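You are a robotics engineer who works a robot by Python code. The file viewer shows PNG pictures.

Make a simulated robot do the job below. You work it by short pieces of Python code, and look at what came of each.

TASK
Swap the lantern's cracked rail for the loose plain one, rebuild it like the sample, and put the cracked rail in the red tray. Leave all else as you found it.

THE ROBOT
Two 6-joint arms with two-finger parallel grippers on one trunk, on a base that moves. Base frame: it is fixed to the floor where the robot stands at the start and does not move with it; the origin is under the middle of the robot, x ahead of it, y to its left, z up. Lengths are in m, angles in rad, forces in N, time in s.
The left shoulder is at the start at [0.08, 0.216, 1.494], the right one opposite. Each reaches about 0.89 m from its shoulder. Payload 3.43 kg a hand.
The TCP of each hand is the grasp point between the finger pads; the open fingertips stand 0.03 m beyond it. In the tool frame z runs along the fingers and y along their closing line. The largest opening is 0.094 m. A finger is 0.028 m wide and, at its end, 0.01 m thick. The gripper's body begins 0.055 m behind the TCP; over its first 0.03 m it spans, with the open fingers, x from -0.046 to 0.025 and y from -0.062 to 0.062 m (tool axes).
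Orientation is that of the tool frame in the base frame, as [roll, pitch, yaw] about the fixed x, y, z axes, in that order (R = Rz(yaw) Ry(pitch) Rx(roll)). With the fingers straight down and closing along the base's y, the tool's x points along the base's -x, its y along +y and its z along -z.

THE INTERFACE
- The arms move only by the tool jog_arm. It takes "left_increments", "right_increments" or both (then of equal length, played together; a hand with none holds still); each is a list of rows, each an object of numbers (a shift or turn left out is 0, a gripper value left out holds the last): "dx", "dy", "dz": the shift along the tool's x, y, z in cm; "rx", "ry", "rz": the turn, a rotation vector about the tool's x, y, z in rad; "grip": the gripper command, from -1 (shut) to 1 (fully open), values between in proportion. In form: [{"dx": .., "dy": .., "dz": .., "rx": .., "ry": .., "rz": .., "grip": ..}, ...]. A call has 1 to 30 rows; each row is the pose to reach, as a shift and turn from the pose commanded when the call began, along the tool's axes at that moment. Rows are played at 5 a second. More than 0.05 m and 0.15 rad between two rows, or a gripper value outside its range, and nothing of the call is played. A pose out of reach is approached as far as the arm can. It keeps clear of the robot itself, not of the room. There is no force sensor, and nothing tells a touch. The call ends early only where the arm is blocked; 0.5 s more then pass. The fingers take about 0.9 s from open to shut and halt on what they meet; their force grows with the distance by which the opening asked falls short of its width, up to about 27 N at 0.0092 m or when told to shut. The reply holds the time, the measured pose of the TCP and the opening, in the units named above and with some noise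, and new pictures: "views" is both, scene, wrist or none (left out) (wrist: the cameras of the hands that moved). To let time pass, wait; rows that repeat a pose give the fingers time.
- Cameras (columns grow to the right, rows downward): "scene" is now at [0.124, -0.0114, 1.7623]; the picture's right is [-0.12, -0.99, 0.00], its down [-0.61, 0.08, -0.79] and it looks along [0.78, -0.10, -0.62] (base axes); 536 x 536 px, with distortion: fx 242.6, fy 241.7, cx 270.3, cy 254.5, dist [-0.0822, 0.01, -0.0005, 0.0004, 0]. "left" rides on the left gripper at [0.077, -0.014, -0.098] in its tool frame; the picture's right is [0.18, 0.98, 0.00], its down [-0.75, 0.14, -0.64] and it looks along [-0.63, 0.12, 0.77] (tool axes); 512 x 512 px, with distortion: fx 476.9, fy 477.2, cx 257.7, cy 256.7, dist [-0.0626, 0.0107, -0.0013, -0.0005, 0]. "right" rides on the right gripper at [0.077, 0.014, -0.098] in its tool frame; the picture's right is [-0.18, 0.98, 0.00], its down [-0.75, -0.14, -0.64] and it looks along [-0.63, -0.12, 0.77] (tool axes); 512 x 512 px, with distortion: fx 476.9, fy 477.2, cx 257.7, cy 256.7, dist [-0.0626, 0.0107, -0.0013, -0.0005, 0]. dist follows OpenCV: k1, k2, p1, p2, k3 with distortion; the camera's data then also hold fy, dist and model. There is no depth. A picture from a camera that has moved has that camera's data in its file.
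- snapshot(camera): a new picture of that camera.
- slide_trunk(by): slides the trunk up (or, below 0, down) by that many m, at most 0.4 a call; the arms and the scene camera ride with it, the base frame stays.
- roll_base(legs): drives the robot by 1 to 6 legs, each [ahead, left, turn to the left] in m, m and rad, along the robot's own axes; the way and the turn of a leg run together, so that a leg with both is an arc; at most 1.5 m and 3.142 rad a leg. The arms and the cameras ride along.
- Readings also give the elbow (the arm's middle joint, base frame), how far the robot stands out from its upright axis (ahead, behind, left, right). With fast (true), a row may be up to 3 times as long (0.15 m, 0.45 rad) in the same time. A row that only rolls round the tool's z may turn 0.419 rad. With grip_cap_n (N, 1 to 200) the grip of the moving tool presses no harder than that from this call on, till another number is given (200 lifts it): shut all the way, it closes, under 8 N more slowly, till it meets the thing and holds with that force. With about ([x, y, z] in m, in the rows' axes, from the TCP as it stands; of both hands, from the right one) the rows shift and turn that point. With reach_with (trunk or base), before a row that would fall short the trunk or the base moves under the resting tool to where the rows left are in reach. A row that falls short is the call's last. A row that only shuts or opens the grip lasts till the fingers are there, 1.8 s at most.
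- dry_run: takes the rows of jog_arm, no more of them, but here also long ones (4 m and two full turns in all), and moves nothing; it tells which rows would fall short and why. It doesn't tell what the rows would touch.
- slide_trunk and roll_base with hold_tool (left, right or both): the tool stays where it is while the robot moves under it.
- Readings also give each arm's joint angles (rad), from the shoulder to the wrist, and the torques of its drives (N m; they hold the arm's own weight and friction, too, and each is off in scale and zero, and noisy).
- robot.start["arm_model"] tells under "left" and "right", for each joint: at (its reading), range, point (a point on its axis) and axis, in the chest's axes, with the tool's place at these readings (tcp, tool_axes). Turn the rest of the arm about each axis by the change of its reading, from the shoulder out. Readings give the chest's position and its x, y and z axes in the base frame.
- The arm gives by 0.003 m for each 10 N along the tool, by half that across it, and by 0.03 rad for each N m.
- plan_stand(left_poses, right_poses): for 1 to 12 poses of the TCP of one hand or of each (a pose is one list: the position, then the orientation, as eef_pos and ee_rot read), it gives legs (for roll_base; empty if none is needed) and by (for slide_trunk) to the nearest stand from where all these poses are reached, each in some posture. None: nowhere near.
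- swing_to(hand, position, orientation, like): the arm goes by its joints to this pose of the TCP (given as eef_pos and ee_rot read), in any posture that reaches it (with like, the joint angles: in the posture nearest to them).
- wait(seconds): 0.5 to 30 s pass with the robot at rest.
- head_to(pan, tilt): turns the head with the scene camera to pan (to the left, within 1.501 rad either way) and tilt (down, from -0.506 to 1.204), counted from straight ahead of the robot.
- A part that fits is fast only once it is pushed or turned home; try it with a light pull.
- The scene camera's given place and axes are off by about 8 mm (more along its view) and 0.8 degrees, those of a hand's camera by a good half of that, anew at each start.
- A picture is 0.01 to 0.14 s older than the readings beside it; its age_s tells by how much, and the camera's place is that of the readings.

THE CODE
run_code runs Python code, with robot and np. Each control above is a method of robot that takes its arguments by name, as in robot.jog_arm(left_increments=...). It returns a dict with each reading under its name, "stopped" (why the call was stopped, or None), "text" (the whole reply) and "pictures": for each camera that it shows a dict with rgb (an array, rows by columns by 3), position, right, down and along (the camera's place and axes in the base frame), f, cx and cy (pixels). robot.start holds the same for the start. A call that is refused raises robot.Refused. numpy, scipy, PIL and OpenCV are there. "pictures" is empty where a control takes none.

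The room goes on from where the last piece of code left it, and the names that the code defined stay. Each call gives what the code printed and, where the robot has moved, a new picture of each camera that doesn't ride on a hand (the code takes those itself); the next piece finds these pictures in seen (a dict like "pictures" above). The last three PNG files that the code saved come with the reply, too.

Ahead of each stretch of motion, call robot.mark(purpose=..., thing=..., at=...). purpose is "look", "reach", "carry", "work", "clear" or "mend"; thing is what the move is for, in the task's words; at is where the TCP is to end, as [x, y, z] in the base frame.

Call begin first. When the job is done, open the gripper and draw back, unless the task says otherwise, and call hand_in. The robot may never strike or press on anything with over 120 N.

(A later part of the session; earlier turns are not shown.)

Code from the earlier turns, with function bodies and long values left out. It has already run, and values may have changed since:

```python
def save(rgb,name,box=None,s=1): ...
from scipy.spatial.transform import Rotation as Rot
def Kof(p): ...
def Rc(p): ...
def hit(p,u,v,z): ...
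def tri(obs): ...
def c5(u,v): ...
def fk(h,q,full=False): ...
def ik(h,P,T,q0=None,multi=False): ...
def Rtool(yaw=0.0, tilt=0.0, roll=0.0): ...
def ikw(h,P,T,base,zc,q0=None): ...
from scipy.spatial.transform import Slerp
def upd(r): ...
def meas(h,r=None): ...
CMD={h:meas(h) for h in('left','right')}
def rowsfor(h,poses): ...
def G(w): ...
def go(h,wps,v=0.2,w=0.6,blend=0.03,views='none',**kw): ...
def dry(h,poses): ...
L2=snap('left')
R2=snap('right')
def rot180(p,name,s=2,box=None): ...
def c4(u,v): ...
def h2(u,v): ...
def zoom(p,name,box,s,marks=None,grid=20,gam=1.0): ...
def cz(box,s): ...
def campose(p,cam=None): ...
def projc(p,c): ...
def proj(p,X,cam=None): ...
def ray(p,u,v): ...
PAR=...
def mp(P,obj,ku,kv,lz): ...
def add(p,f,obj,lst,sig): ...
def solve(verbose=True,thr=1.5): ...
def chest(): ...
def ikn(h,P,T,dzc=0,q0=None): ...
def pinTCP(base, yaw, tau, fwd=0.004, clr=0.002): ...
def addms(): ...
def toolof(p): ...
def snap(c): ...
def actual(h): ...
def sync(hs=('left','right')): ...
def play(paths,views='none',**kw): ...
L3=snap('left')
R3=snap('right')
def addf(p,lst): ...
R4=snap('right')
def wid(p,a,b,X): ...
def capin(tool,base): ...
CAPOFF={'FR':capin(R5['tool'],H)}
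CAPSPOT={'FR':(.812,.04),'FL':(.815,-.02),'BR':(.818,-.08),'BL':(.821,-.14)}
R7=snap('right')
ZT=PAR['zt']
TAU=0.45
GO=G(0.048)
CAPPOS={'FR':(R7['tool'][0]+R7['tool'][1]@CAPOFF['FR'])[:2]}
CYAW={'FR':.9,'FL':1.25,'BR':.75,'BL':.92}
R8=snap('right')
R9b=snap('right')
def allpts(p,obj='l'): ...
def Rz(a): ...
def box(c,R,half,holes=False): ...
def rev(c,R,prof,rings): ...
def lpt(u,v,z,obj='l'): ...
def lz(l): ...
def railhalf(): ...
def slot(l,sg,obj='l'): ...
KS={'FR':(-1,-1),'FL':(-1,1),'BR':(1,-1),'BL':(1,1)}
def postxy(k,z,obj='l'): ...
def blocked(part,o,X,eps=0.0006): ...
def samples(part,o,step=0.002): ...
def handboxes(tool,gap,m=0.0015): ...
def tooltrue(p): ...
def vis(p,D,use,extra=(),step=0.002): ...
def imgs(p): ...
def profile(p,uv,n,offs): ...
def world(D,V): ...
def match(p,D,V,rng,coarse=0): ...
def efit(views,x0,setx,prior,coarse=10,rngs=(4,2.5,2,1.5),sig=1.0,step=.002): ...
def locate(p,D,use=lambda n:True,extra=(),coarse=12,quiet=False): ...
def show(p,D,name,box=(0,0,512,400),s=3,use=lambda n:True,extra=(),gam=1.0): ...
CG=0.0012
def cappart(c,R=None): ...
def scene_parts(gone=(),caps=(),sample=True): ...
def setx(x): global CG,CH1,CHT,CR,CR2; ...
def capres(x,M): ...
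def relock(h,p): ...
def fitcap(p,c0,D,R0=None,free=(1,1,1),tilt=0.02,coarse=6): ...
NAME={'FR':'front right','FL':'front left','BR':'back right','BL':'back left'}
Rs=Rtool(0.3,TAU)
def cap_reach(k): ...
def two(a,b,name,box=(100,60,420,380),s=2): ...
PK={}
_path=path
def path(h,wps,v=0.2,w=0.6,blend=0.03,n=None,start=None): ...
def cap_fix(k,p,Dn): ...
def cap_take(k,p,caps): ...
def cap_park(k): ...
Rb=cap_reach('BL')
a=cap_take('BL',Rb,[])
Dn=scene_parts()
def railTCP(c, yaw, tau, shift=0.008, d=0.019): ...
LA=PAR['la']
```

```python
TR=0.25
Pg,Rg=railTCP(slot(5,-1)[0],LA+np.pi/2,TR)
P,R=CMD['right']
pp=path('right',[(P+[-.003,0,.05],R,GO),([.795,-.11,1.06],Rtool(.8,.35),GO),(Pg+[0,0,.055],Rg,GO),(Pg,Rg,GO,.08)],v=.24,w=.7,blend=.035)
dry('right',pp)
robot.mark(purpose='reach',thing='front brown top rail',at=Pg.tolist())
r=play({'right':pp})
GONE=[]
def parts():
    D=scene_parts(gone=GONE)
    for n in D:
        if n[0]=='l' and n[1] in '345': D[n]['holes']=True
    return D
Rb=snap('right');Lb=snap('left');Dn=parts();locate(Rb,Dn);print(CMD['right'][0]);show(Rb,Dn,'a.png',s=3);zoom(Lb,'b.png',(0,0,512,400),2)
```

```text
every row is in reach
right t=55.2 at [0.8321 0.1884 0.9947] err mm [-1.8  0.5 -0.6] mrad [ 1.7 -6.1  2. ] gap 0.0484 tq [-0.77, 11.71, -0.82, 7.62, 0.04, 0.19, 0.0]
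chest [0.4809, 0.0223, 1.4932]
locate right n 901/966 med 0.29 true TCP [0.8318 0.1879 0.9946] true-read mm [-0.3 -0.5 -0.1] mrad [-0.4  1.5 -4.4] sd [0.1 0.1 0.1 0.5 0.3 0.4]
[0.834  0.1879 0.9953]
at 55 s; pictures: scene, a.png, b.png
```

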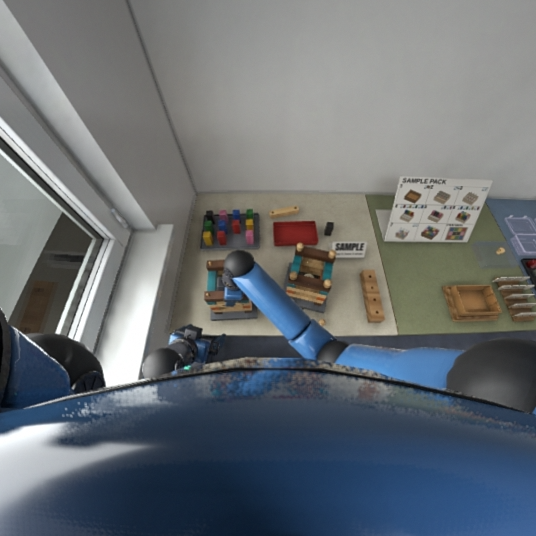

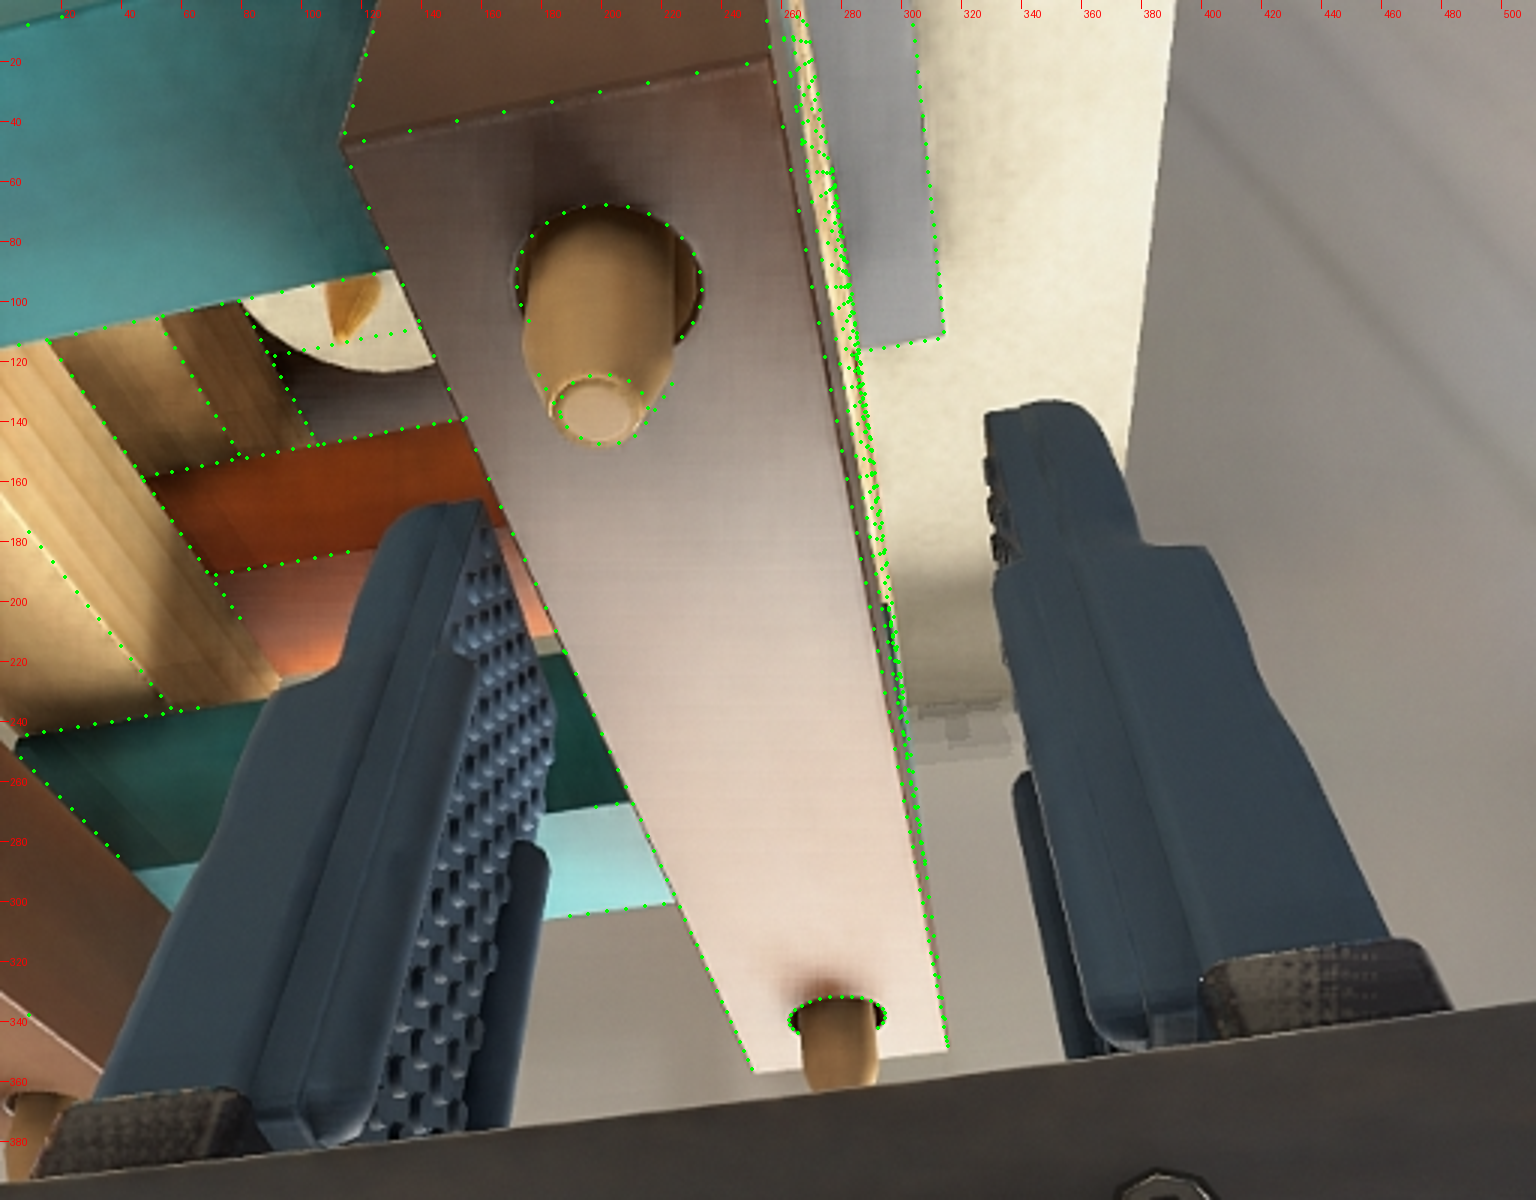

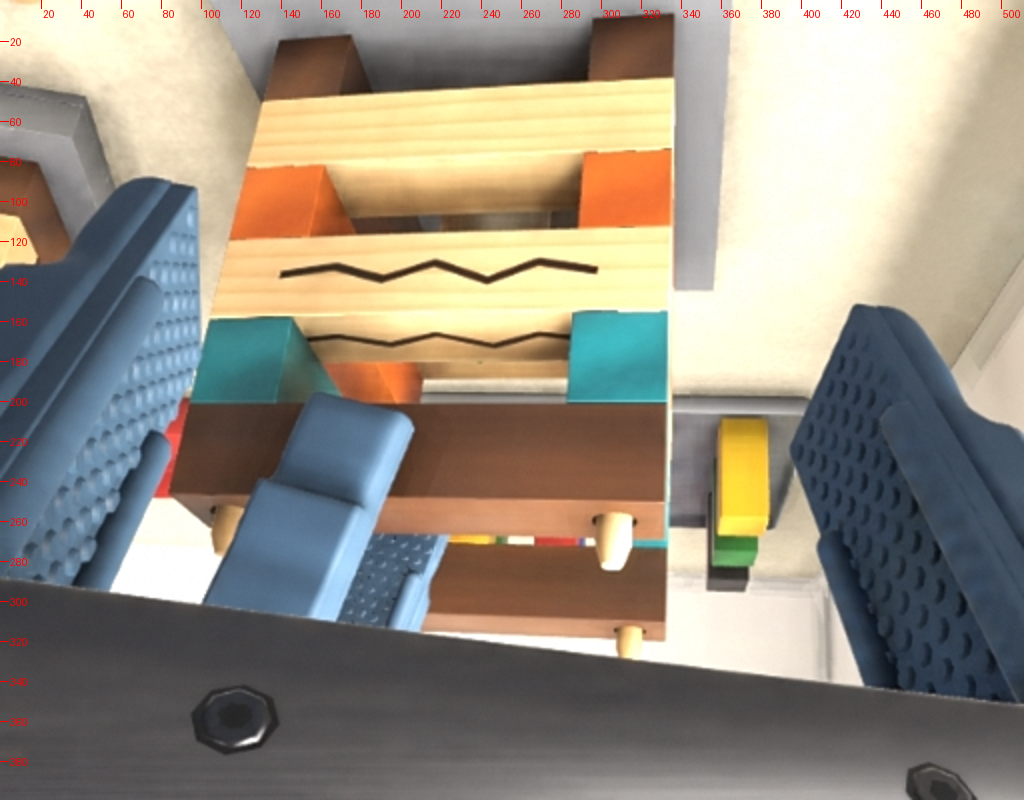

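```python
def fitrail(ps,c0,R0,D,sig=(.004,.004,.003,.02,.02,.03),coarse=8,extra=(),quiet=False):
    D=dict(D)
    def setx(x): D['rail']=box(np.array(c0)+R0@x[:3],R0@Rot.from_rotvec(x[3:]).as_matrix(),railhalf(),True)
    x,sd,info=efit([(p,lambda:D,lambda n:n=='rail',extra) for p in ps],np.zeros(6),setx,lambda x:x/np.array(sig),coarse)
    if not quiet: print('rail',D['rail']['c'],'moved mm/mrad',np.round(x*1e3,1),'sd',np.round(sd*1e3,1),info)
    return D['rail']
def inhand(tool,part): return tool[1].T@(part['c']-tool[0]),tool[1].T@part['R']
def heldrail(tool,H): return box(tool[0]+tool[1]@H[0],tool[1]@H[1],railhalf(),True)
def rail_take(l,sg,name,p,tau,shift=.008,d=.019):
    global HELD
    relock('right',p);c,Rr=slot(l,sg);Pg,Rg=railTCP(c,LA+(np.pi/2 if l%2 else 0),tau,shift,d)
    Pu=Pg+[0,0,1.013-lz(l)]
    robot.mark(purpose='work',thing=name,at=Pu.tolist())
    play({'right':[(Pg,Rg,None),(Pg,Rg,-1)]})
    GONE.append('l%d%s'%(l,'+' if sg>0 else '-'));Dn=parts()
    a=snap('right');locate(a,Dn,extra=[box(c,Rr,railhalf())],coarse=6);rl=fitrail([a],c,Rr,Dn)
    HELD=inhand(tooltrue(a),rl);print('in hand',HELD[0],Rot.from_matrix(HELD[1]).as_rotvec())
    return a,Pu,Rg
a,Pu,Rg=rail_take(5,-1,'front brown top rail',Rb,TR)
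assert .024<a['gap']<.029
r=go('right',[(Pu,Rg)],v=.05)
b=snap('right');Lb=snap('left');Dn=parts();hr=heldrail(CMD['right'],HELD);locate(b,Dn,extra=[hr]);hr=heldrail(tooltrue(b),HELD);rl=fitrail([b],hr['c'],hr['R'],Dn)
Dn['rail']=rl;show(b,Dn,'a.png',s=3);zoom(Lb,'b.png',(0,100,512,400),2)
```

```text
right t=56.3 at [0.8355 0.187  0.9948] err mm [ 1.5 -0.9 -0.4] mrad [-0.6  3.6 -1. ] gap 0.0271 tq [-0.96, 12.02, -0.74, 7.17, 0.13, 0.17, -0.06]
chest [0.481, 0.0226, 1.4932]
locate right n 554/611 med 0.35 true TCP [0.8344 0.1872 0.9965] true-read mm [-1.1  0.2  1.7] mrad [-0.7  4.2  3. ] sd [0.1 0.1 0.1 0.7 0.5 0.8]
rail [0.8317 0.2015 0.972 ] moved mm/mrad [-1.6  0.1  1.8  0.2  9.8  3.6] sd [0.1 0.1 0.1 2.7 1.7 0.8] n 145/147 med 0.21
in hand [-0.0081  0.0003  0.0273] [-0.0035 -2.8818 -0.0108]
right t=58.1 at [0.8362 0.1876 1.0542] err mm [ 2.2 -0.3  1.1] mrad [ 0.5  3.8 -1. ] gap 0.0271 tq [-1.16, 12.79, -0.7, 6.96, 0.17, 0.23, -0.03]
chest [0.4811, 0.0227, 1.4932]
locate right n 702/742 med 0.32 true TCP [0.8346 0.1871 1.0554] true-read mm [-1.6 -0.5  1.2] mrad [-2.3  5.6  0.9] sd [0.3 0.3 0.1 0.9 1.  0.8]
rail [0.8318 0.2016 1.0308] moved mm/mrad [ 0.2 -0.  -0.1 -0.2 -2.2  0.7] sd [0.1 0.  0.1 2.5 1.3 0.8] n 164/168 med 0.23
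at 58 s; pictures: scene, a.png, b.png
```

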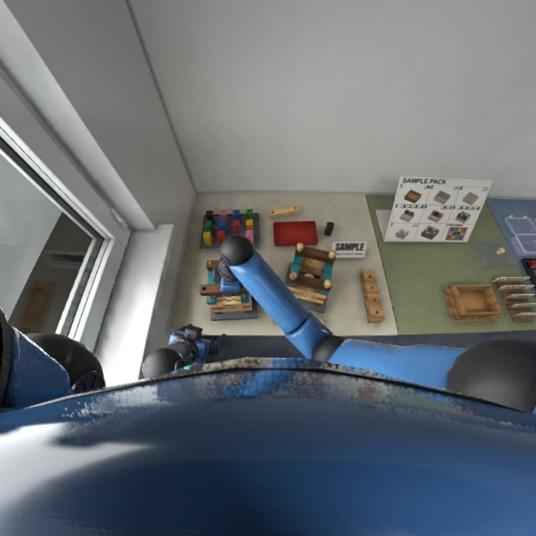

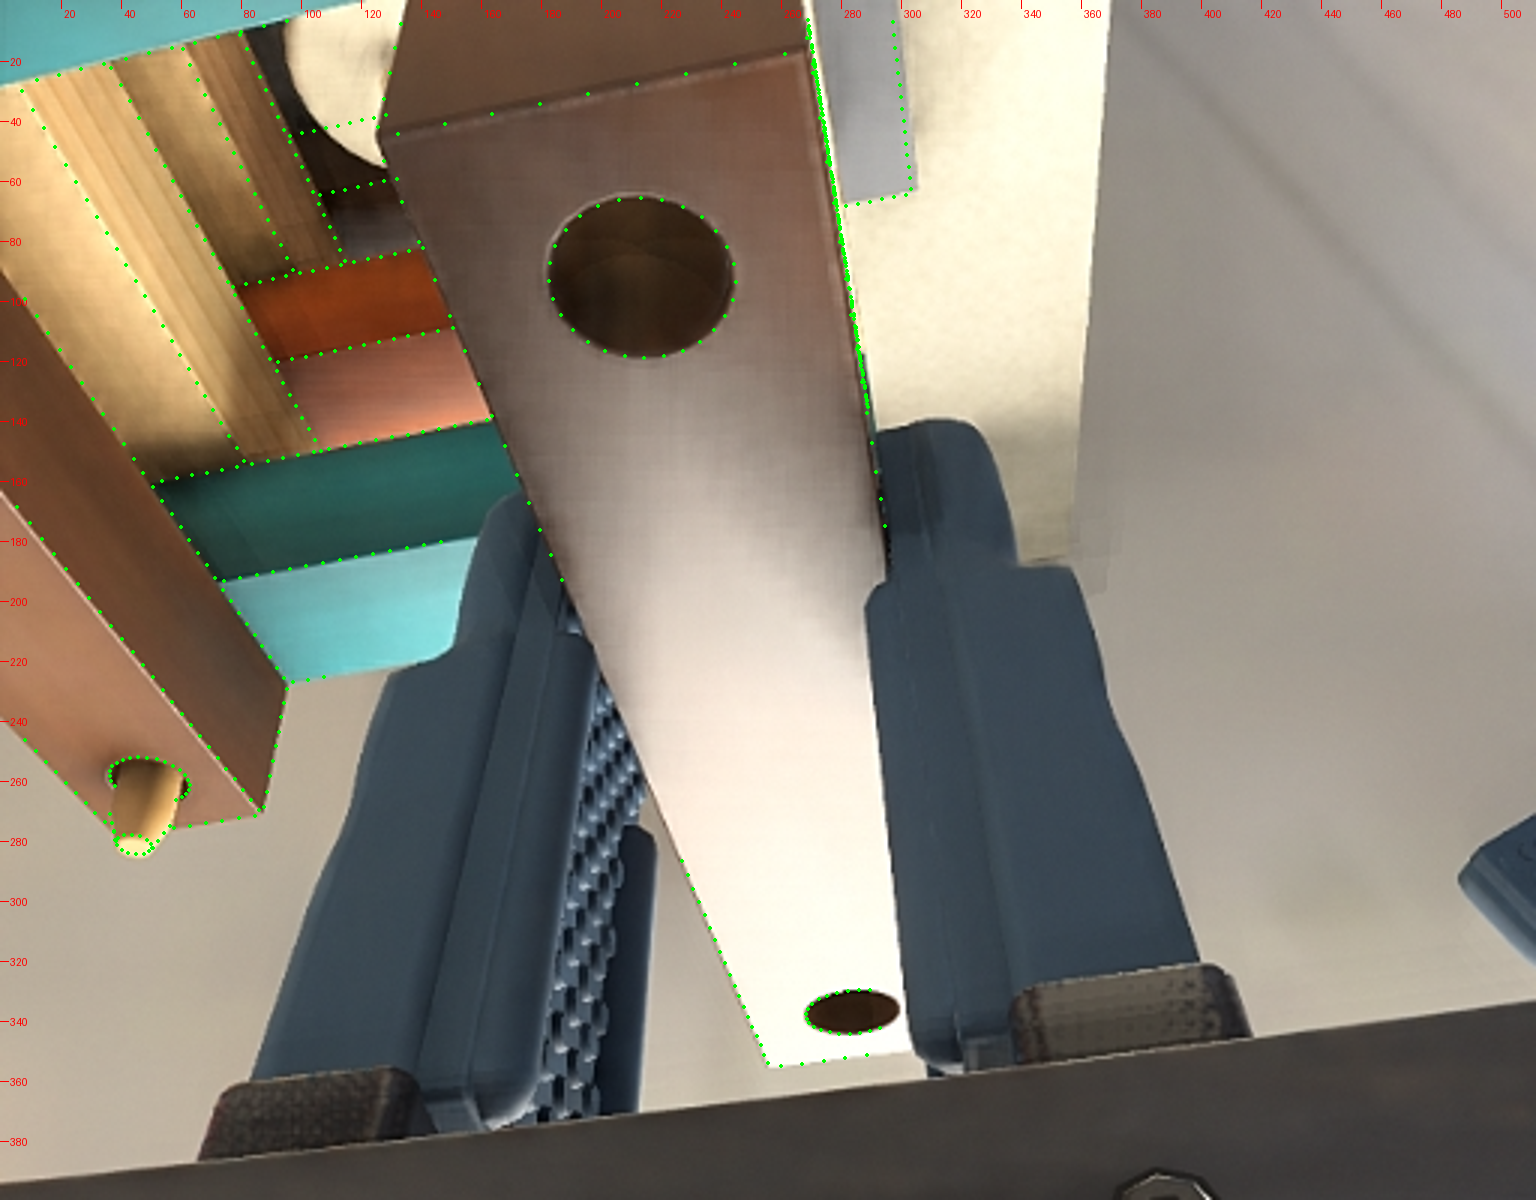

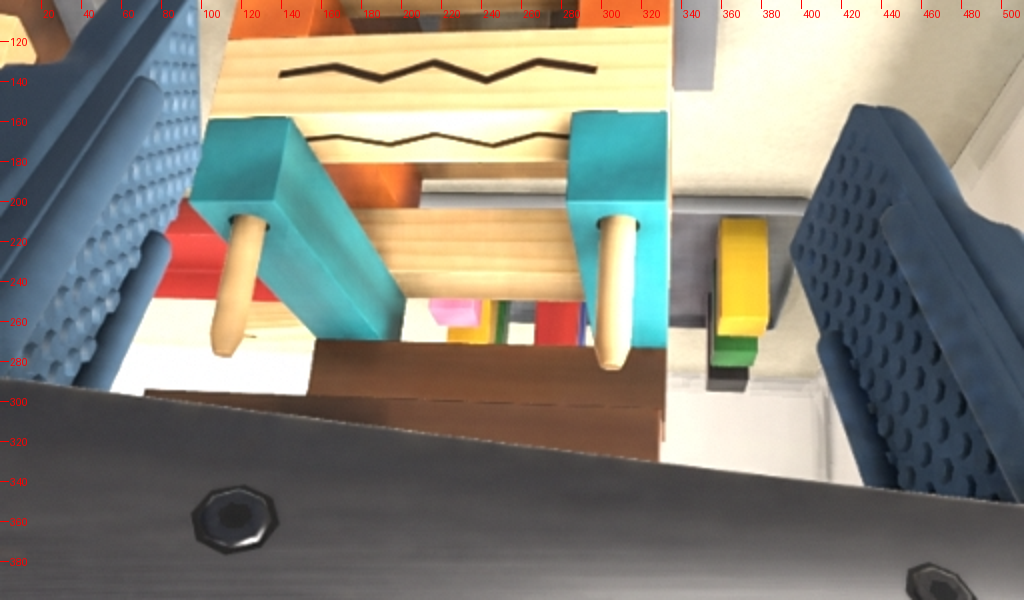

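```python
BF=dict(pre=Rb,a=a,b=b,L=Lb)
def mk(gone,caps):
    def f():
        D=scene_parts(gone=gone,caps=caps)
        for n in D:
            if n[0]=='l' and n[1] in '345': D[n]['holes']=True
        return D
    return f
allc=list(KS)
VW=[(L2,mk([],allc)),(R2,mk([],allc)),(L3,mk([],allc)),(R3,mk([],allc)),(R4,mk([],allc)),(R9b,mk([],['FL','BR','BL'])),(BF['pre'],mk([],[])),(R7,mk([],[])),(PK['FL'][1],mk([],[])),(PK['BL'][1],mk([],[]))]
for p in(L2,R2): locate(p,VW[0][1](),coarse=4)
keys=['w','s','h','tp','pl','lx','ly','la','zt','sx','sy','sa']
def gfit():
    M=[]
    for p,fD in VW:
        D=fD();V=vis(p,D,list(D),(),0.004);q,n,w=match(p,D,V,2.0)
        # drop edges seen beside another one at grazing angles
        uv=proj(p,world(D,V)[0]);M.append((p,fD,[(nm,Pl,Tl,D[nm].get('half'),PAR['s']) for nm,Pl,Tl in V],q,n,w))
    def wpts(D,V):
        out=[]
        for nm,Pl,Tl,hf,s0 in V:
            pt=D[nm]
            if hf is not None:
                hole=(np.abs(Pl[:,1])<hf[1]-1e-4)&(np.abs(Pl[:,0])<hf[0]-1e-4)
                Q=Pl*pt['half']/hf;Q[hole,0]=Pl[hole,0]+np.sign(Pl[hole,0])*(PAR['s']-s0)/2;Q[hole,1]=Pl[hole,1];Pl=Q
            out.append(Pl@pt['R'].T+pt['c'])
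        return np.concatenate(out)
    nk=len(keys);x=np.r_[[PAR[k] for k in keys],np.concatenate([m[0]['adj'] for m in M])]
    def one(i,X): p,fD,V,q,n,w=M[i];return ((proj(p,X)-q)*n).sum(1)*w
    def setx(x):
        for i,k in enumerate(keys): PAR[k]=x[i]
        for i,m in enumerate(M): m[0]['adj']=x[nk+6*i:nk+6*i+6].copy()
    sg=np.tile([.0012]*3+[.003]*3,len(M))
    for it in range(3):
        setx(x);Xs=[wpts(m[1](),m[2]) for m in M];rs=[one(i,X) for i,X in enumerate(Xs)];r0=np.concatenate(rs);J=np.zeros((len(r0),len(x)));off=np.r_[0,np.cumsum([len(r) for r in rs])]
        for j in range(nk):
            y=x.copy();y[j]+=1e-5;setx(y);J[:,j]=(np.concatenate([one(i,wpts(m[1](),m[2])) for i,m in enumerate(M)])-r0)/1e-5
        for i in range(len(M)):
            for j in range(6):
                y=x.copy();y[nk+6*i+j]+=1e-5;setx(y);J[off[i]:off[i+1],nk+6*i+j]=(one(i,Xs[i])-rs[i])/1e-5
        W=1/np.sqrt(1+(r0/.7)**2);H=J.T@(J*W[:,None]);g=J.T@(W*r0);H[nk:,nk:]+=np.diag(1/sg**2);g[nk:]+=x[nk:]/sg**2
        x=x-np.linalg.solve(H,g)
    setx(x);print({k:round(PAR[k],5) for k in keys},np.median(np.abs(r0[r0!=0])))
gfit();gfit();gfit()
for p,_ in VW: print(p['cam'],np.round((tooltrue(p)[0]-p['tool'][0])*1e3,1),np.round(p['adj'][3:]*1e3,1))
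```

```text
locate left n 996/1040 med 0.25 true TCP [0.7834 0.2198 1.0756] true-read mm [ 0.5  1.  -0.5] mrad [ 0.5 -2.1 -0.6] sd [0.2 0.2 0.1 0.6 0.7 0.6]
locate right n 1323/1334 med 0.25 true TCP [ 0.8414 -0.0874  1.0755] true-read mm [ 0.8 -0.1 -1.6] mrad [1.8 0.7 1.5] sd [0.2 0.1 0.1 0.5 0.6 0.4]
{'w': np.float64(0.02746), 's': np.float64(0.11385), 'h': np.float64(0.02992), 'tp': np.float64(0.02339), 'pl': np.float64(0.08996), 'lx': np.float64(0.88784), 'ly': np.float64(0.21234), 'la': np.float64(0.15824), 'zt': np.float64(0.7829), 'sx': np.float64(0.96173), 'sy': np.float64(-0.0725), 'sa': np.float64(-0.15514)} 0.2836285228047536
{'w': np.float64(0.02745), 's': np.float64(0.11384), 'h': np.float64(0.02992), 'tp': np.float64(0.02338), 'pl': np.float64(0.09001), 'lx': np.float64(0.88789), 'ly': np.float64(0.21232), 'la': np.float64(0.15836), 'zt': np.float64(0.78292), 'sx': np.float64(0.96164), 'sy': np.float64(-0.07246), 'sa': np.float64(-0.15516)} 0.2594920739145382
{'w': np.float64(0.02745), 's': np.float64(0.11382), 'h': np.float64(0.02992), 'tp': np.float64(0.02338), 'pl': np.float64(0.09), 'lx': np.float64(0.88785), 'ly': np.float64(0.21229), 'la': np.float64(0.15838), 'zt': np.float64(0.78296), 'sx': np.float64(0.96159), 'sy': np.float64(-0.07245), 'sa': np.float64(-0.15516)} 0.2538376904483678
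left [ 0.8  1.1 -0.1] [-2.3 -0.3  0.1]
right [ 0.3  1.  -1. ] [1.  0.5 0.4]
left [-0.3 -1.2  0.7] [-1.5  3.1 -1.7]
right [-0.4 -0.3  0.7] [0.3 0.8 2.1]
right [-0.4  0.7 -0.7] [ 1.2 -0.6  1.7]
right [-0.4 -1.1 -1.5] [ 1.6 -0.3  0.9]
right [-0.2 -0.2  0.4] [-0.3 -2.3  4.2]
right [ 0.6 -0.8  1.5] [-0.1 -0.4 -1.2]
right [-0.  -0.  -0.3] [ 1.2 -0.8  0.3]
right [ 0.2  1.3 -0.2] [2.  1.2 1.6]
at 58 s; pictures: none, as the robot has not moved
```

```python
ZT=PAR['zt'];LA=PAR['la']
Dn=parts();locate(b,Dn,extra=[heldrail(CMD['right'],HELD)],coarse=3);hr=heldrail(tooltrue(b),HELD);HELD=inhand(tooltrue(b),fitrail([b],hr['c'],hr['R'],Dn,coarse=3));relock('right',b)
def toolfor(c,Rr,H=None):
    H=H or HELD;R=Rr@H[1].T;return np.array(c)-R@H[0],R
SPOT={'l5-':(.905,-.505,-.1),'l5+':(.905,-.435,0.),'l4+':(1.035,-.243,.05),'l4-':(.875,-.25,.05)}
def spotpose(n,dz=0): x,y,a=SPOT[n];return np.array([x,y,ZT+PAR['h']/2+dz]),Rz(a)
def clearance(poses,H=None,gap=.028,skip=(),extraD={}):
    # least distance from hand/rail sample points to the lanterns' parts
    D=dict(parts());D.update(extraD);best={}
    g=np.linspace(-1,1,5);cube=np.array([[a,b,c] for a in np.linspace(-1,1,9) for b in g for c in g])
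    for i,(P,R,_) in enumerate(poses):
        bs={'body':box(P+R@[-.0105,0,-.085],R,[.0355,.062,.03]),'cam':box(P+R@[.07,.014,-.105],R,[.03,.022,.022])}
        for j,f in enumerate(handboxes((P,R),gap,0)): bs['f%d'%j]=f
        if H is not None: bs['rail']=heldrail((P,R),H)
        for bn,B in bs.items():
            X=(cube*B['half'])@B['R'].T+B['c']
            for n,pt in D.items():
                if n in skip: continue
                if pt['t']=='box': c,hf=pt['c'],pt['half']
                else: pr=pt['prof'];c=pt['c']+[0,0,(pr[0,1]+pr[-1,1])/2];hf=np.array([pr[0,0],pr[0,0],(pr[-1,1]-pr[0,1])/2])
                d=np.linalg.norm(np.maximum(np.abs((X-c)@pt['R'])-hf,0),axis=1).min()
                if d<best.get(bn[0],(9,))[0]: best[bn[0]]=(round(float(d),3),n,i)
    print('clearance',best,'of',len(poses))
ENV={'block':box([.947,-.339,ZT+.0225],Rz(.095),[.107,.026,.0225]),'sign':box([1.15,-.265,ZT+.04],Rz(.1),[.03,.08,.04])}
for k in CAPPOS: ENV['cap'+k]=cappart(np.r_[CAPPOS[k],ZT])
P,R=CMD['right'];Ps,Rs_=toolfor(*spotpose('l5-',-.001))
pp=path('right',[(P+[-.005,-.02,.008],R),([.79,.0,1.06],Rtool(1.25,TR)),([.785,-.22,1.02],Rtool(.6,TR)),(Ps+[-.01,.01,.08],Rs_),(Ps+[0,0,.025],Rs_,None,.15),(Ps,Rs_,None,.045)],v=.23,w=.7,blend=.04)
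clearance(pp,HELD,extraD=ENV);dry('right',pp)
```

```text
locate right n 457/480 med 0.24 true TCP [0.8349 0.188  1.0542] true-read mm [-1.3  0.5  0. ] mrad [0.9 1.8 0.6] sd [0.4 0.2 0.2 0.9 1.4 0.8]
rail [0.8322 0.2024 1.0298] moved mm/mrad [ 0.  -0.   0.   0.3 -1.8  0.5] sd [0.1 0.  0.1 2.5 1.3 0.8] n 164/168 med 0.23
clearance {'b': (0.076, 'block', 21), 'c': (0.107, 'block', 21), 'f': (0.032, 'postFR', 0), 'r': (0.023, 'postFL', 0)} of 22
right hand would fall short: row 10, 11, 12, 13, 14, 15, 16, 17, 18, 19, 20, 21, 22 (row 10: the arm would meet the robot's body; short by 0.038 m and 0.105 rad; another posture of the arm reaches the last pose; with reach_with the robot looks for a place from which the rows are in reach)
at 58 s; pictures: scene
```

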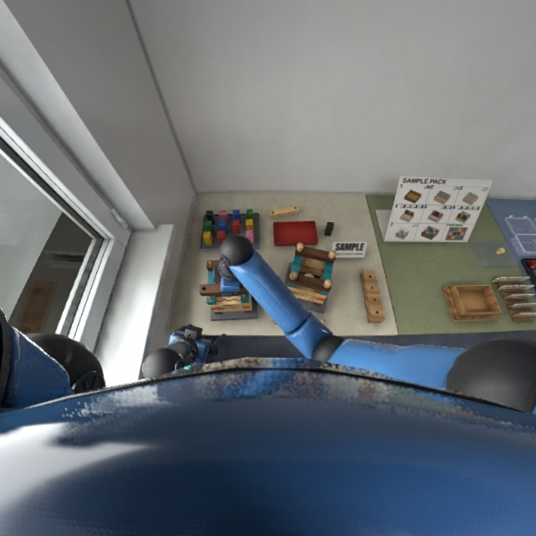

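```python
pp=path('right',[(P+[0,-.015,.022],R,None,.12),([.85,.02,1.08],Rtool(1.3,TR)),([.885,-.23,1.08],Rtool(.55,TR)),(Ps+[0,.02,.11],Rs_),(Ps+[0,0,.025],Rs_,None,.18),(Ps,Rs_,None,.045)],v=.23,w=.7,blend=.04)
clearance(pp[2:],HELD,extraD=ENV);dry('right',pp)
```

```text
clearance {'b': (0.076, 'block', 20), 'c': (0.107, 'block', 20), 'f': (0.034, 'scapFR', 5), 'r': (0.027, 'scapFL', 4)} of 21
every row is in reach
at 58 s; pictures: scene
```

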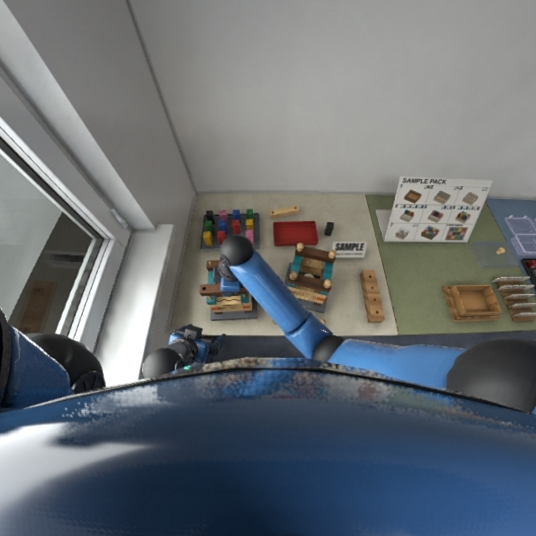

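```python
robot.mark(purpose='carry',thing='front brown top rail',at=Ps.tolist())
r=play({'right':pp})
a=snap('right');zoom(a,'a.png',(0,0,512,400),2)
```

```text
right t=63.0 at [ 0.8936 -0.5052  0.8227] err mm [ 3.4 -1.2  1.5] mrad [-1.9 -8.6 -4.3] gap 0.0271 tq [-1.09, 11.22, -0.82, 5.84, 0.24, 0.28, -0.11]
chest [0.4809, 0.0227, 1.4932]
at 63 s; pictures: scene, a.png
```

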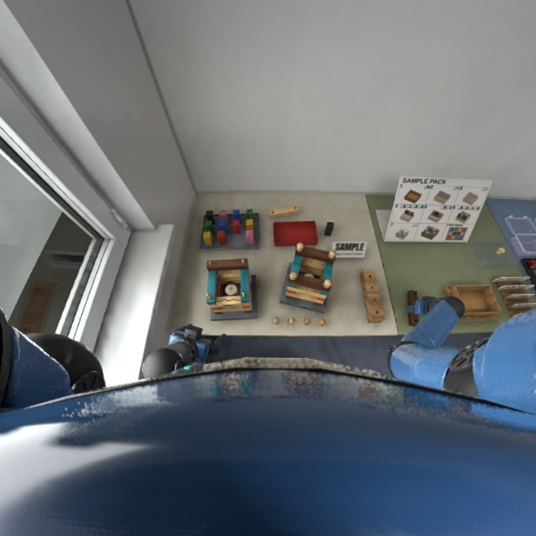

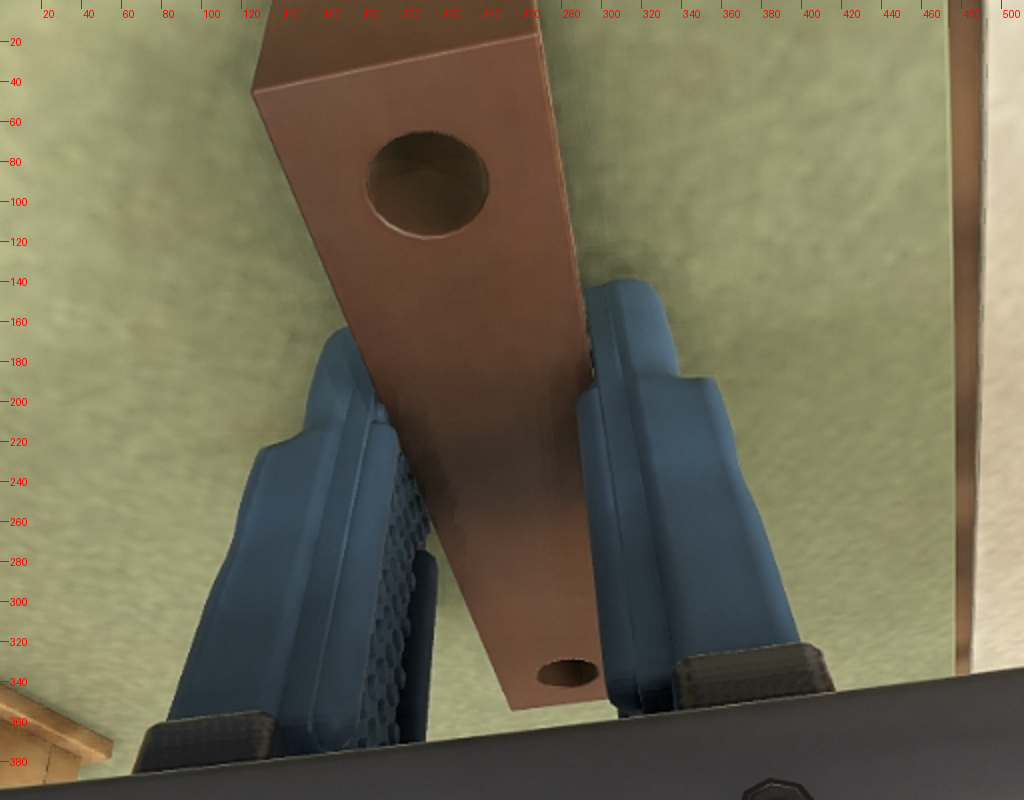

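```python
RP={}
def rail_release(n):
    P,R=CMD['right'];a=snap('right');play({'right':[(P,R,GO)]});b=snap('right')
    hr=heldrail(b['tool'],HELD);rl=fitrail([b],hr['c'],hr['R'],{},sig=(.004,.004,.003,.01,.02,.03));RP[n]=dict(rail=rl,H=inhand(b['tool'],rl),cmd=CMD['right'],pic=b)
    return a,b
def rail_reach(l,sg,name,tau,shift=.008,d=.019):
    P,R=CMD['right'];Pg,Rg=railTCP(slot(l,sg)[0],LA+(np.pi/2 if l%2 else 0),tau,shift,d)
    Rm=Slerp([0,1],Rot.from_matrix([R,Rg]))
    pp=path('right',[(P+[0,0,.05],R,GO,.15),([.885,-.25,1.07],Rm(.35).as_matrix(),GO),([min(Pg[0],.89),.0,1.075],Rm(.75).as_matrix(),GO),(np.r_[Pg[:2],1.06],Rg,GO),(Pg,Rg,GO,.1)],v=.24,w=.7,blend=.04)
    clearance(pp[2:],None,.048,extraD=ENV);t=robot.dry_run(right_increments=rowsfor('right',pp))['text'];print(t);assert t.startswith('every')
    robot.mark(purpose='reach',thing=name,at=Pg.tolist());play({'right':pp})
    p=snap('right');Dn=parts();locate(p,Dn);print(CMD['right'][0]);return p
a,b=rail_release('l5-');two(a,b,'a.png',(100,0,420,380))
Rb=rail_reach(5,1,'back brown top rail',TR);show(Rb,parts(),'b.png',s=2)
```

```text
right t=63.7 at [ 0.8931 -0.503   0.8204] err mm [ 2.9  0.9 -0.8] mrad [-1.9 -5.9 -4.5] gap 0.0481 tq [-0.38, 11.77, -0.5, 6.38, 0.17, 0.18, -0.11]
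chest [0.4812, 0.0224, 1.4931]
rail [ 0.9078 -0.5052  0.7969] moved mm/mrad [-0.1 -1.1  0.7 -9.1 13.  -4.8] sd [0.1 0.  0.1 1.8 1.3 0.5] n 311/311 med 0.25
clearance {'b': (0.044, 'postBR', 20), 'c': (0.069, 'postBR', 20), 'f': (0.008, 'l5+', 20)} of 21
every row is in reach
right t=68.8 at [0.9456 0.2049 0.9955] err mm [-0.9 -1.2 -0.4] mrad [ 0.5 -8.4  2.4] gap 0.0481 tq [-0.35, 15.81, -0.9, 7.31, 0.11, 0.24, -0.02]
chest [0.4811, 0.0227, 1.4932]
locate right n 691/732 med 0.25 true TCP [0.9457 0.2055 0.9957] true-read mm [0.  0.7 0.2] mrad [-1.6  2.8 -2.5] sd [0.1 0.1 0.1 0.5 0.4 0.5]
[0.9465 0.206  0.9959]
at 69 s; pictures: scene, a.png, b.png
```

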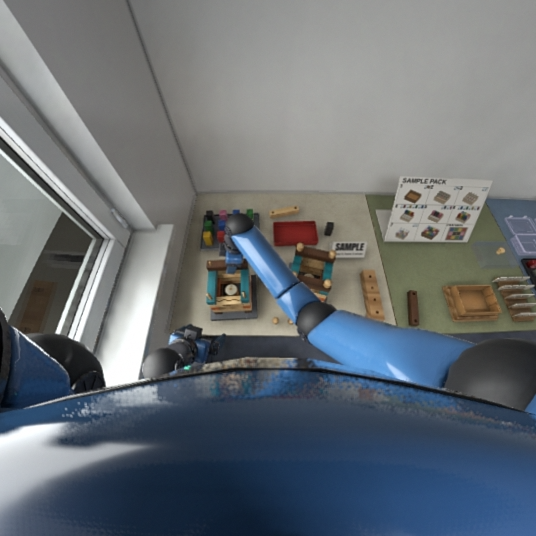

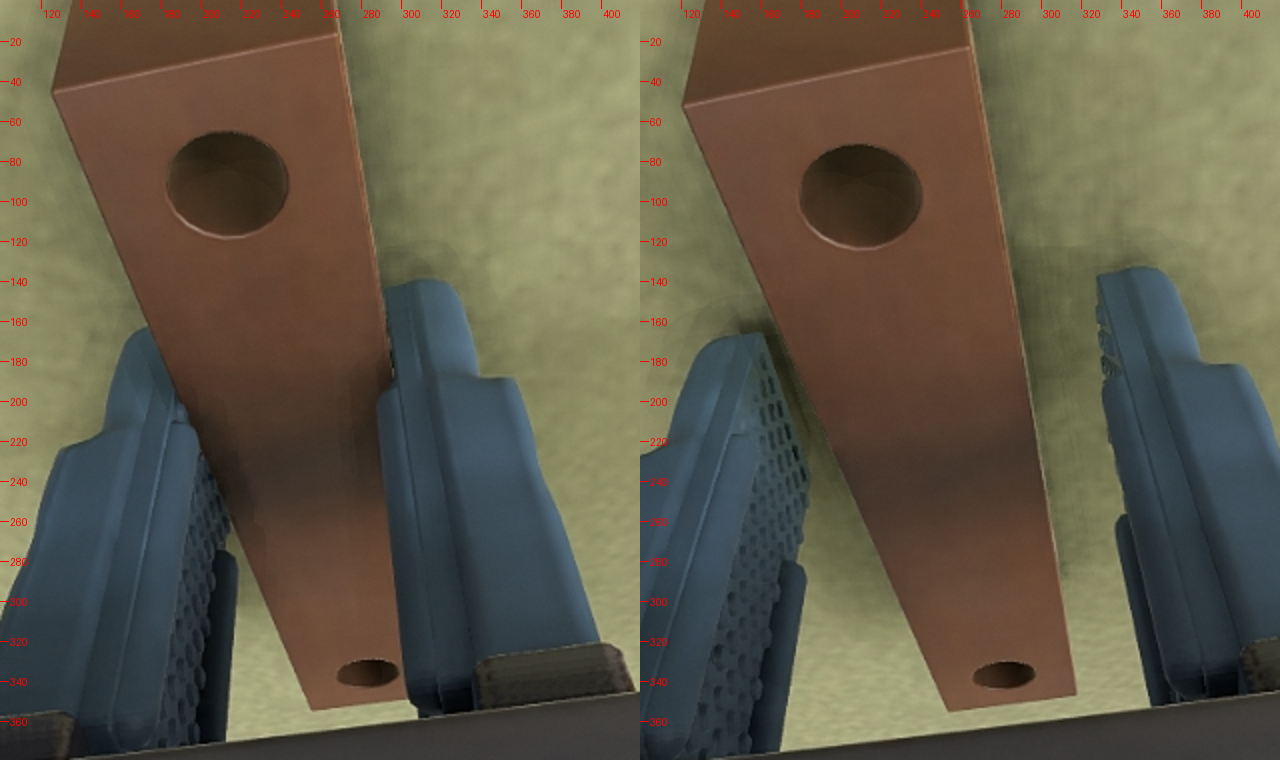

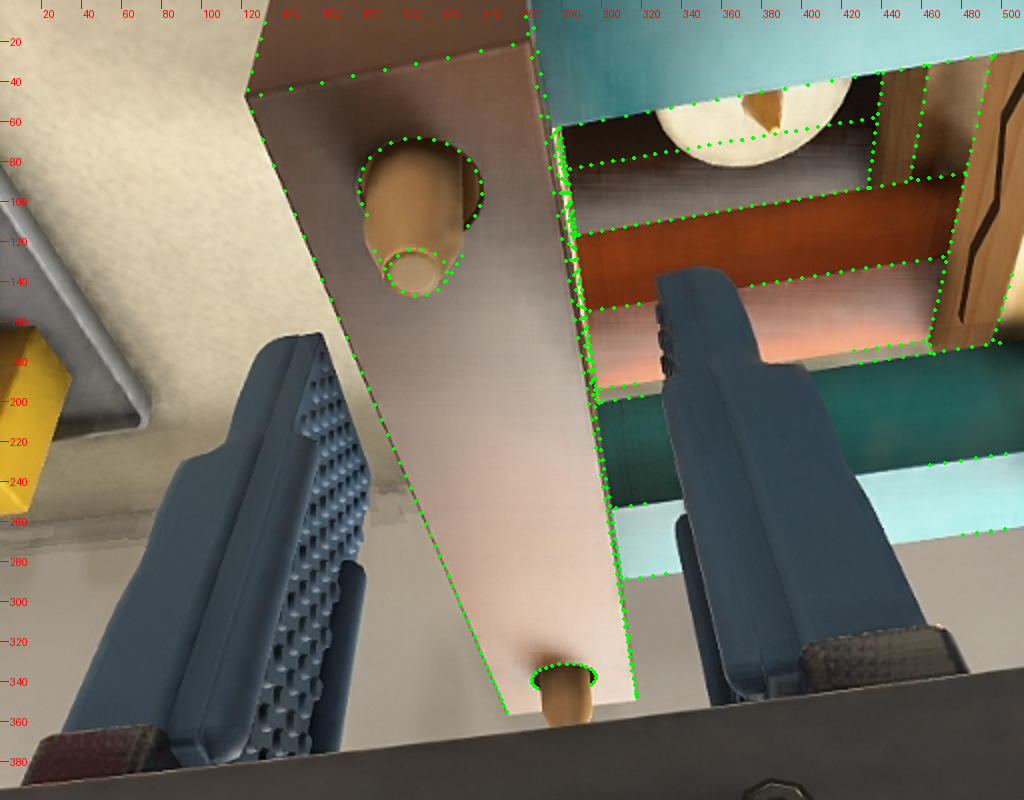

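```python
Dn=parts();Dn.pop('l5+');fitrail([Rb],*slot(5,1),Dn)
Dq=mk(['l5-'],[])();locate(BF['pre'],mk([],[])(),coarse=3);fitrail([BF['pre']],*slot(5,-1),Dq)
def rail_park(l,sg,name,Pu,Rg,Pg):
    n='l%d%s'%(l,'+' if sg>0 else '-');c,Rr=slot(l,sg)
    H=(Rg.T@(c-Pg),Rg.T@Rr);Ps,Rs_=toolfor(*spotpose(n,-.0005),H);Ps=Ps-[.003,0,0]
    Rm=Slerp([0,1],Rot.from_matrix([Rg,Rs_]));m=lambda t:Rm(t).as_matrix()
    wp=[(Pu-[0,0,.004],Rg,None,.055),(np.r_[Pg[:2],1.079],Rg,None,.12),([min(Pg[0],.89)+.01,.02,1.08],m(.25))]
    if Ps[1]<-.3: wp+=[([.885,-.23,1.08],m(.65)),(Ps+[0,.02,.11],Rs_)]
    else: wp+=[(np.r_[Ps[:2],1.08],Rs_)]
    wp+=[(Ps+[0,0,.025],Rs_,None,.2),(Ps,Rs_,None,.045)]
    pp=path('right',wp,v=.23,w=.7,blend=.03)
    k=next(i for i,q in enumerate(pp) if q[0][2]>Pu[2]-.002)
    clearance(pp[k:],H,extraD=ENV)
    t=robot.dry_run(right_increments=rowsfor('right',pp[::-1][::2][::-1]))['text'];print(t,len(pp));assert t.startswith('every')
    play({'right':pp[:k+1]});u=snap('right');ul=snap('left')
    robot.mark(purpose='carry',thing=name,at=Ps.tolist())
    return u,ul,pp[k+1:]
a,Pu,Rg=rail_take(5,1,'back brown top rail',Rb,TR);assert .024<a['gap']<.029
u,ul,rest=rail_park(5,1,'back brown top rail',Pu,Rg,CMD['right'][0])
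zoom(u,'a.png',(0,0,512,400),2);zoom(ul,'b.png',(0,100,512,400),2)
```

```text
rail [0.9443 0.2213 0.9709] moved mm/mrad [  0.   -0.3  -0.  -18.6   0.9  -1. ] sd [0.1 0.  0.1 2.3 1.5 0.6] n 272/288 med 0.35
locate right n 908/974 med 0.28 true TCP [0.832  0.1882 0.9951] true-read mm [-0.2 -0.2  0.5] mrad [ 0.1  1.9 -4.3] sd [0.1 0.1 0.1 0.5 0.3 0.4]
rail [0.8316 0.2033 0.9709] moved mm/mrad [-0.   0.1  0.   9.9  0.9 -0.3] sd [0.1 0.  0.1 1.9 1.5 0.6] n 283/289 med 0.23
right t=69.6 at [0.948  0.2063 0.9955] err mm [ 1.5  0.3 -0.4] mrad [-2.3 -2.1  2.9] gap 0.0269 tq [-0.49, 16.58, -0.6, 7.16, 0.15, 0.25, -0.04]
chest [0.4808, 0.0224, 1.4932]
locate right n 407/434 med 0.23 true TCP [0.9467 0.2062 0.9965] true-read mm [-1.3 -0.1  1. ] mrad [ 1.4  2.  -1.3] sd [0.1 0.1 0.2 0.6 0.8 1. ]
rail [0.944  0.2203 0.9721] moved mm/mrad [-0.9  0.2  1.2  2.5  8.2  2.6] sd [0.1 0.1 0.1 3.  1.6 0.8] n 145/145 med 0.24
in hand [-0.0079  0.0004  0.0272] [-0.0009 -2.8842  0.0037]
clearance {'b': (0.042, 'block', 21), 'c': (0.071, 'block', 21), 'f': (0.03, 'block', 21), 'r': (0.025, 'postBR', 0)} of 22
every row is in reach 27
right t=71.2 at [0.9479 0.2055 1.0642] err mm [ 1.5 -0.5  0. ] mrad [-1.2  0.1  1.8] gap 0.0269 tq [-0.07, 16.96, -0.46, 6.65, 0.23, 0.02, -0.12]
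chest [0.481, 0.0227, 1.4931]
at 71 s; pictures: scene, a.png, b.png
```

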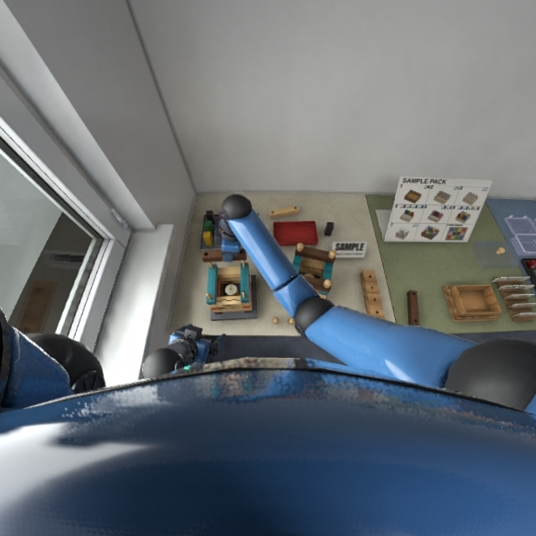

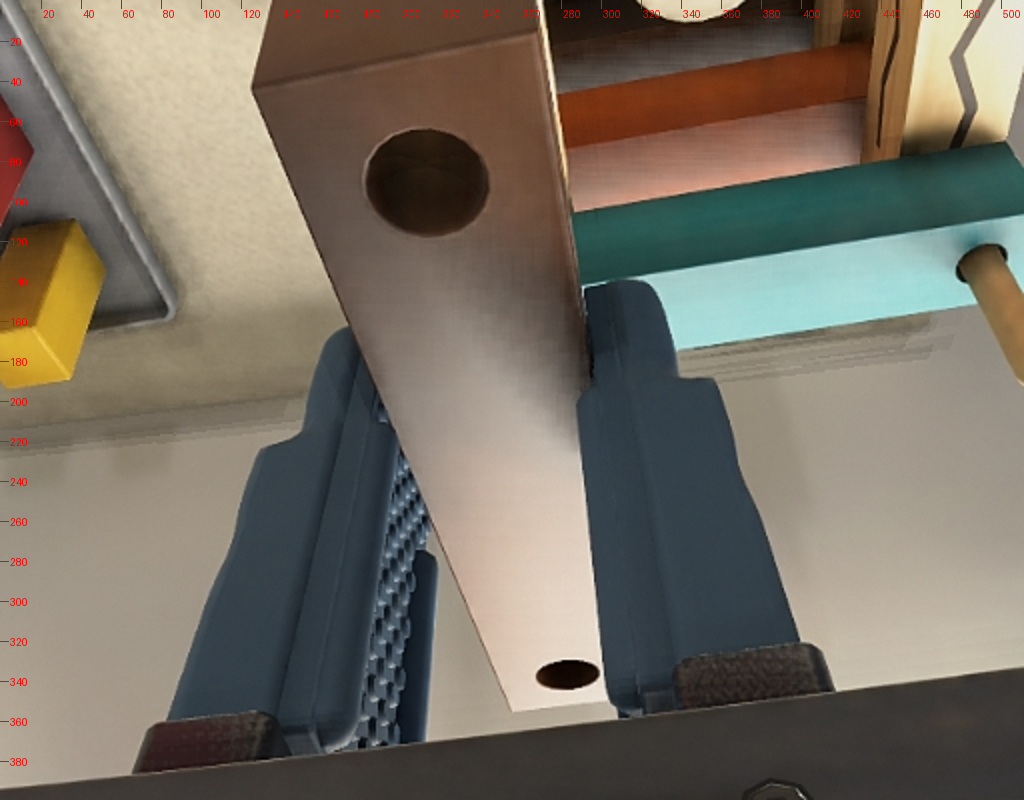

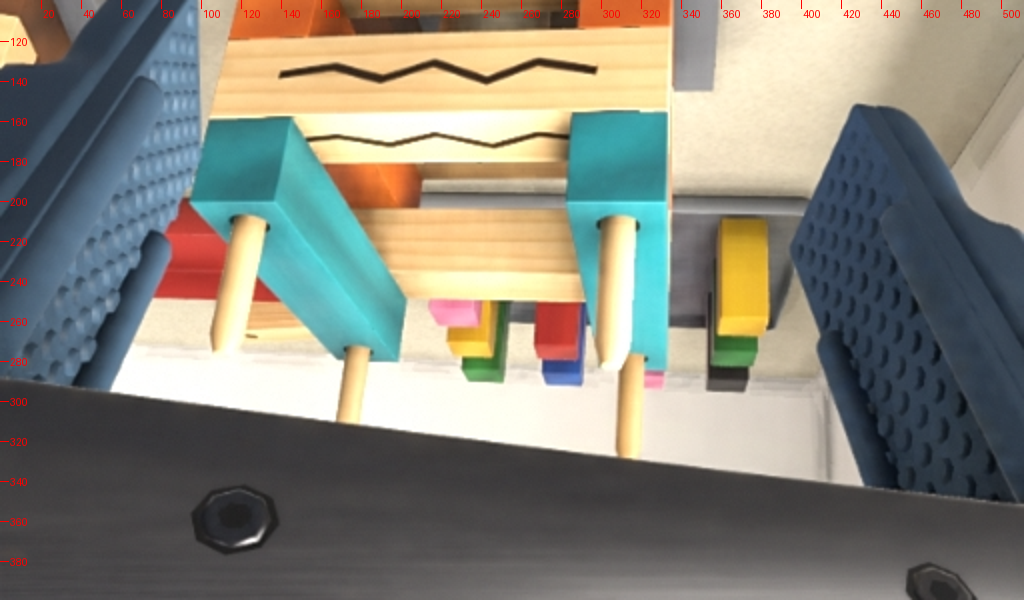

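```python
play({'right':rest})
a,b=rail_release('l5+');two(a,b,'a.png',(100,0,420,380))
TT=0.2
Rb=rail_reach(4,1,'left teal rail',TT);show(Rb,parts(),'b.png',s=2)
```

```text
right t=75.8 at [ 0.8881 -0.4354  0.8225] err mm [ 1.5 -0.4  0.1] mrad [ 0.6 -7.5 -1.1] gap 0.0269 tq [-0.46, 8.85, -0.5, 6.84, 0.11, 0.21, 0.0]
chest [0.4812, 0.0223, 1.4932]
right t=76.6 at [ 0.8881 -0.436   0.8227] err mm [ 1.5 -1.   0.2] mrad [ 1.3 -5.8 -0.8] gap 0.048 tq [-0.46, 8.49, -0.42, 6.43, 0.11, 0.12, -0.01]
chest [0.481, 0.0224, 1.4932]
rail [ 0.9034 -0.4359  0.7977] moved mm/mrad [  0.8  -0.4  -0.6 -11.8   0.4  -1.8] sd [0.1 0.  0.1 1.8 1.3 0.5] n 309/310 med 0.24
clearance {'b': (0.017, 'postFL', 21), 'c': (0.042, 'postFL', 21), 'f': (0.008, 'l4+', 21)} of 22
every row is in reach
right t=81.8 at [0.8659 0.2662 0.9655] err mm [ 0.9 -0.  -0.8] mrad [ 5.5 -6.1 -1.5] gap 0.048 tq [-1.16, 16.7, -0.33, 7.11, -0.27, 0.15, -0.04]
chest [0.4811, 0.0225, 1.4932]
locate right n 915/965 med 0.25 true TCP [0.8672 0.2659 0.9652] true-read mm [ 1.3 -0.4 -0.3] mrad [-0.  -1.7 -1.3] sd [0.  0.1 0.1 0.5 0.2 0.4]
[0.8651 0.2663 0.9663]
at 82 s; pictures: scene, a.png, b.png
```

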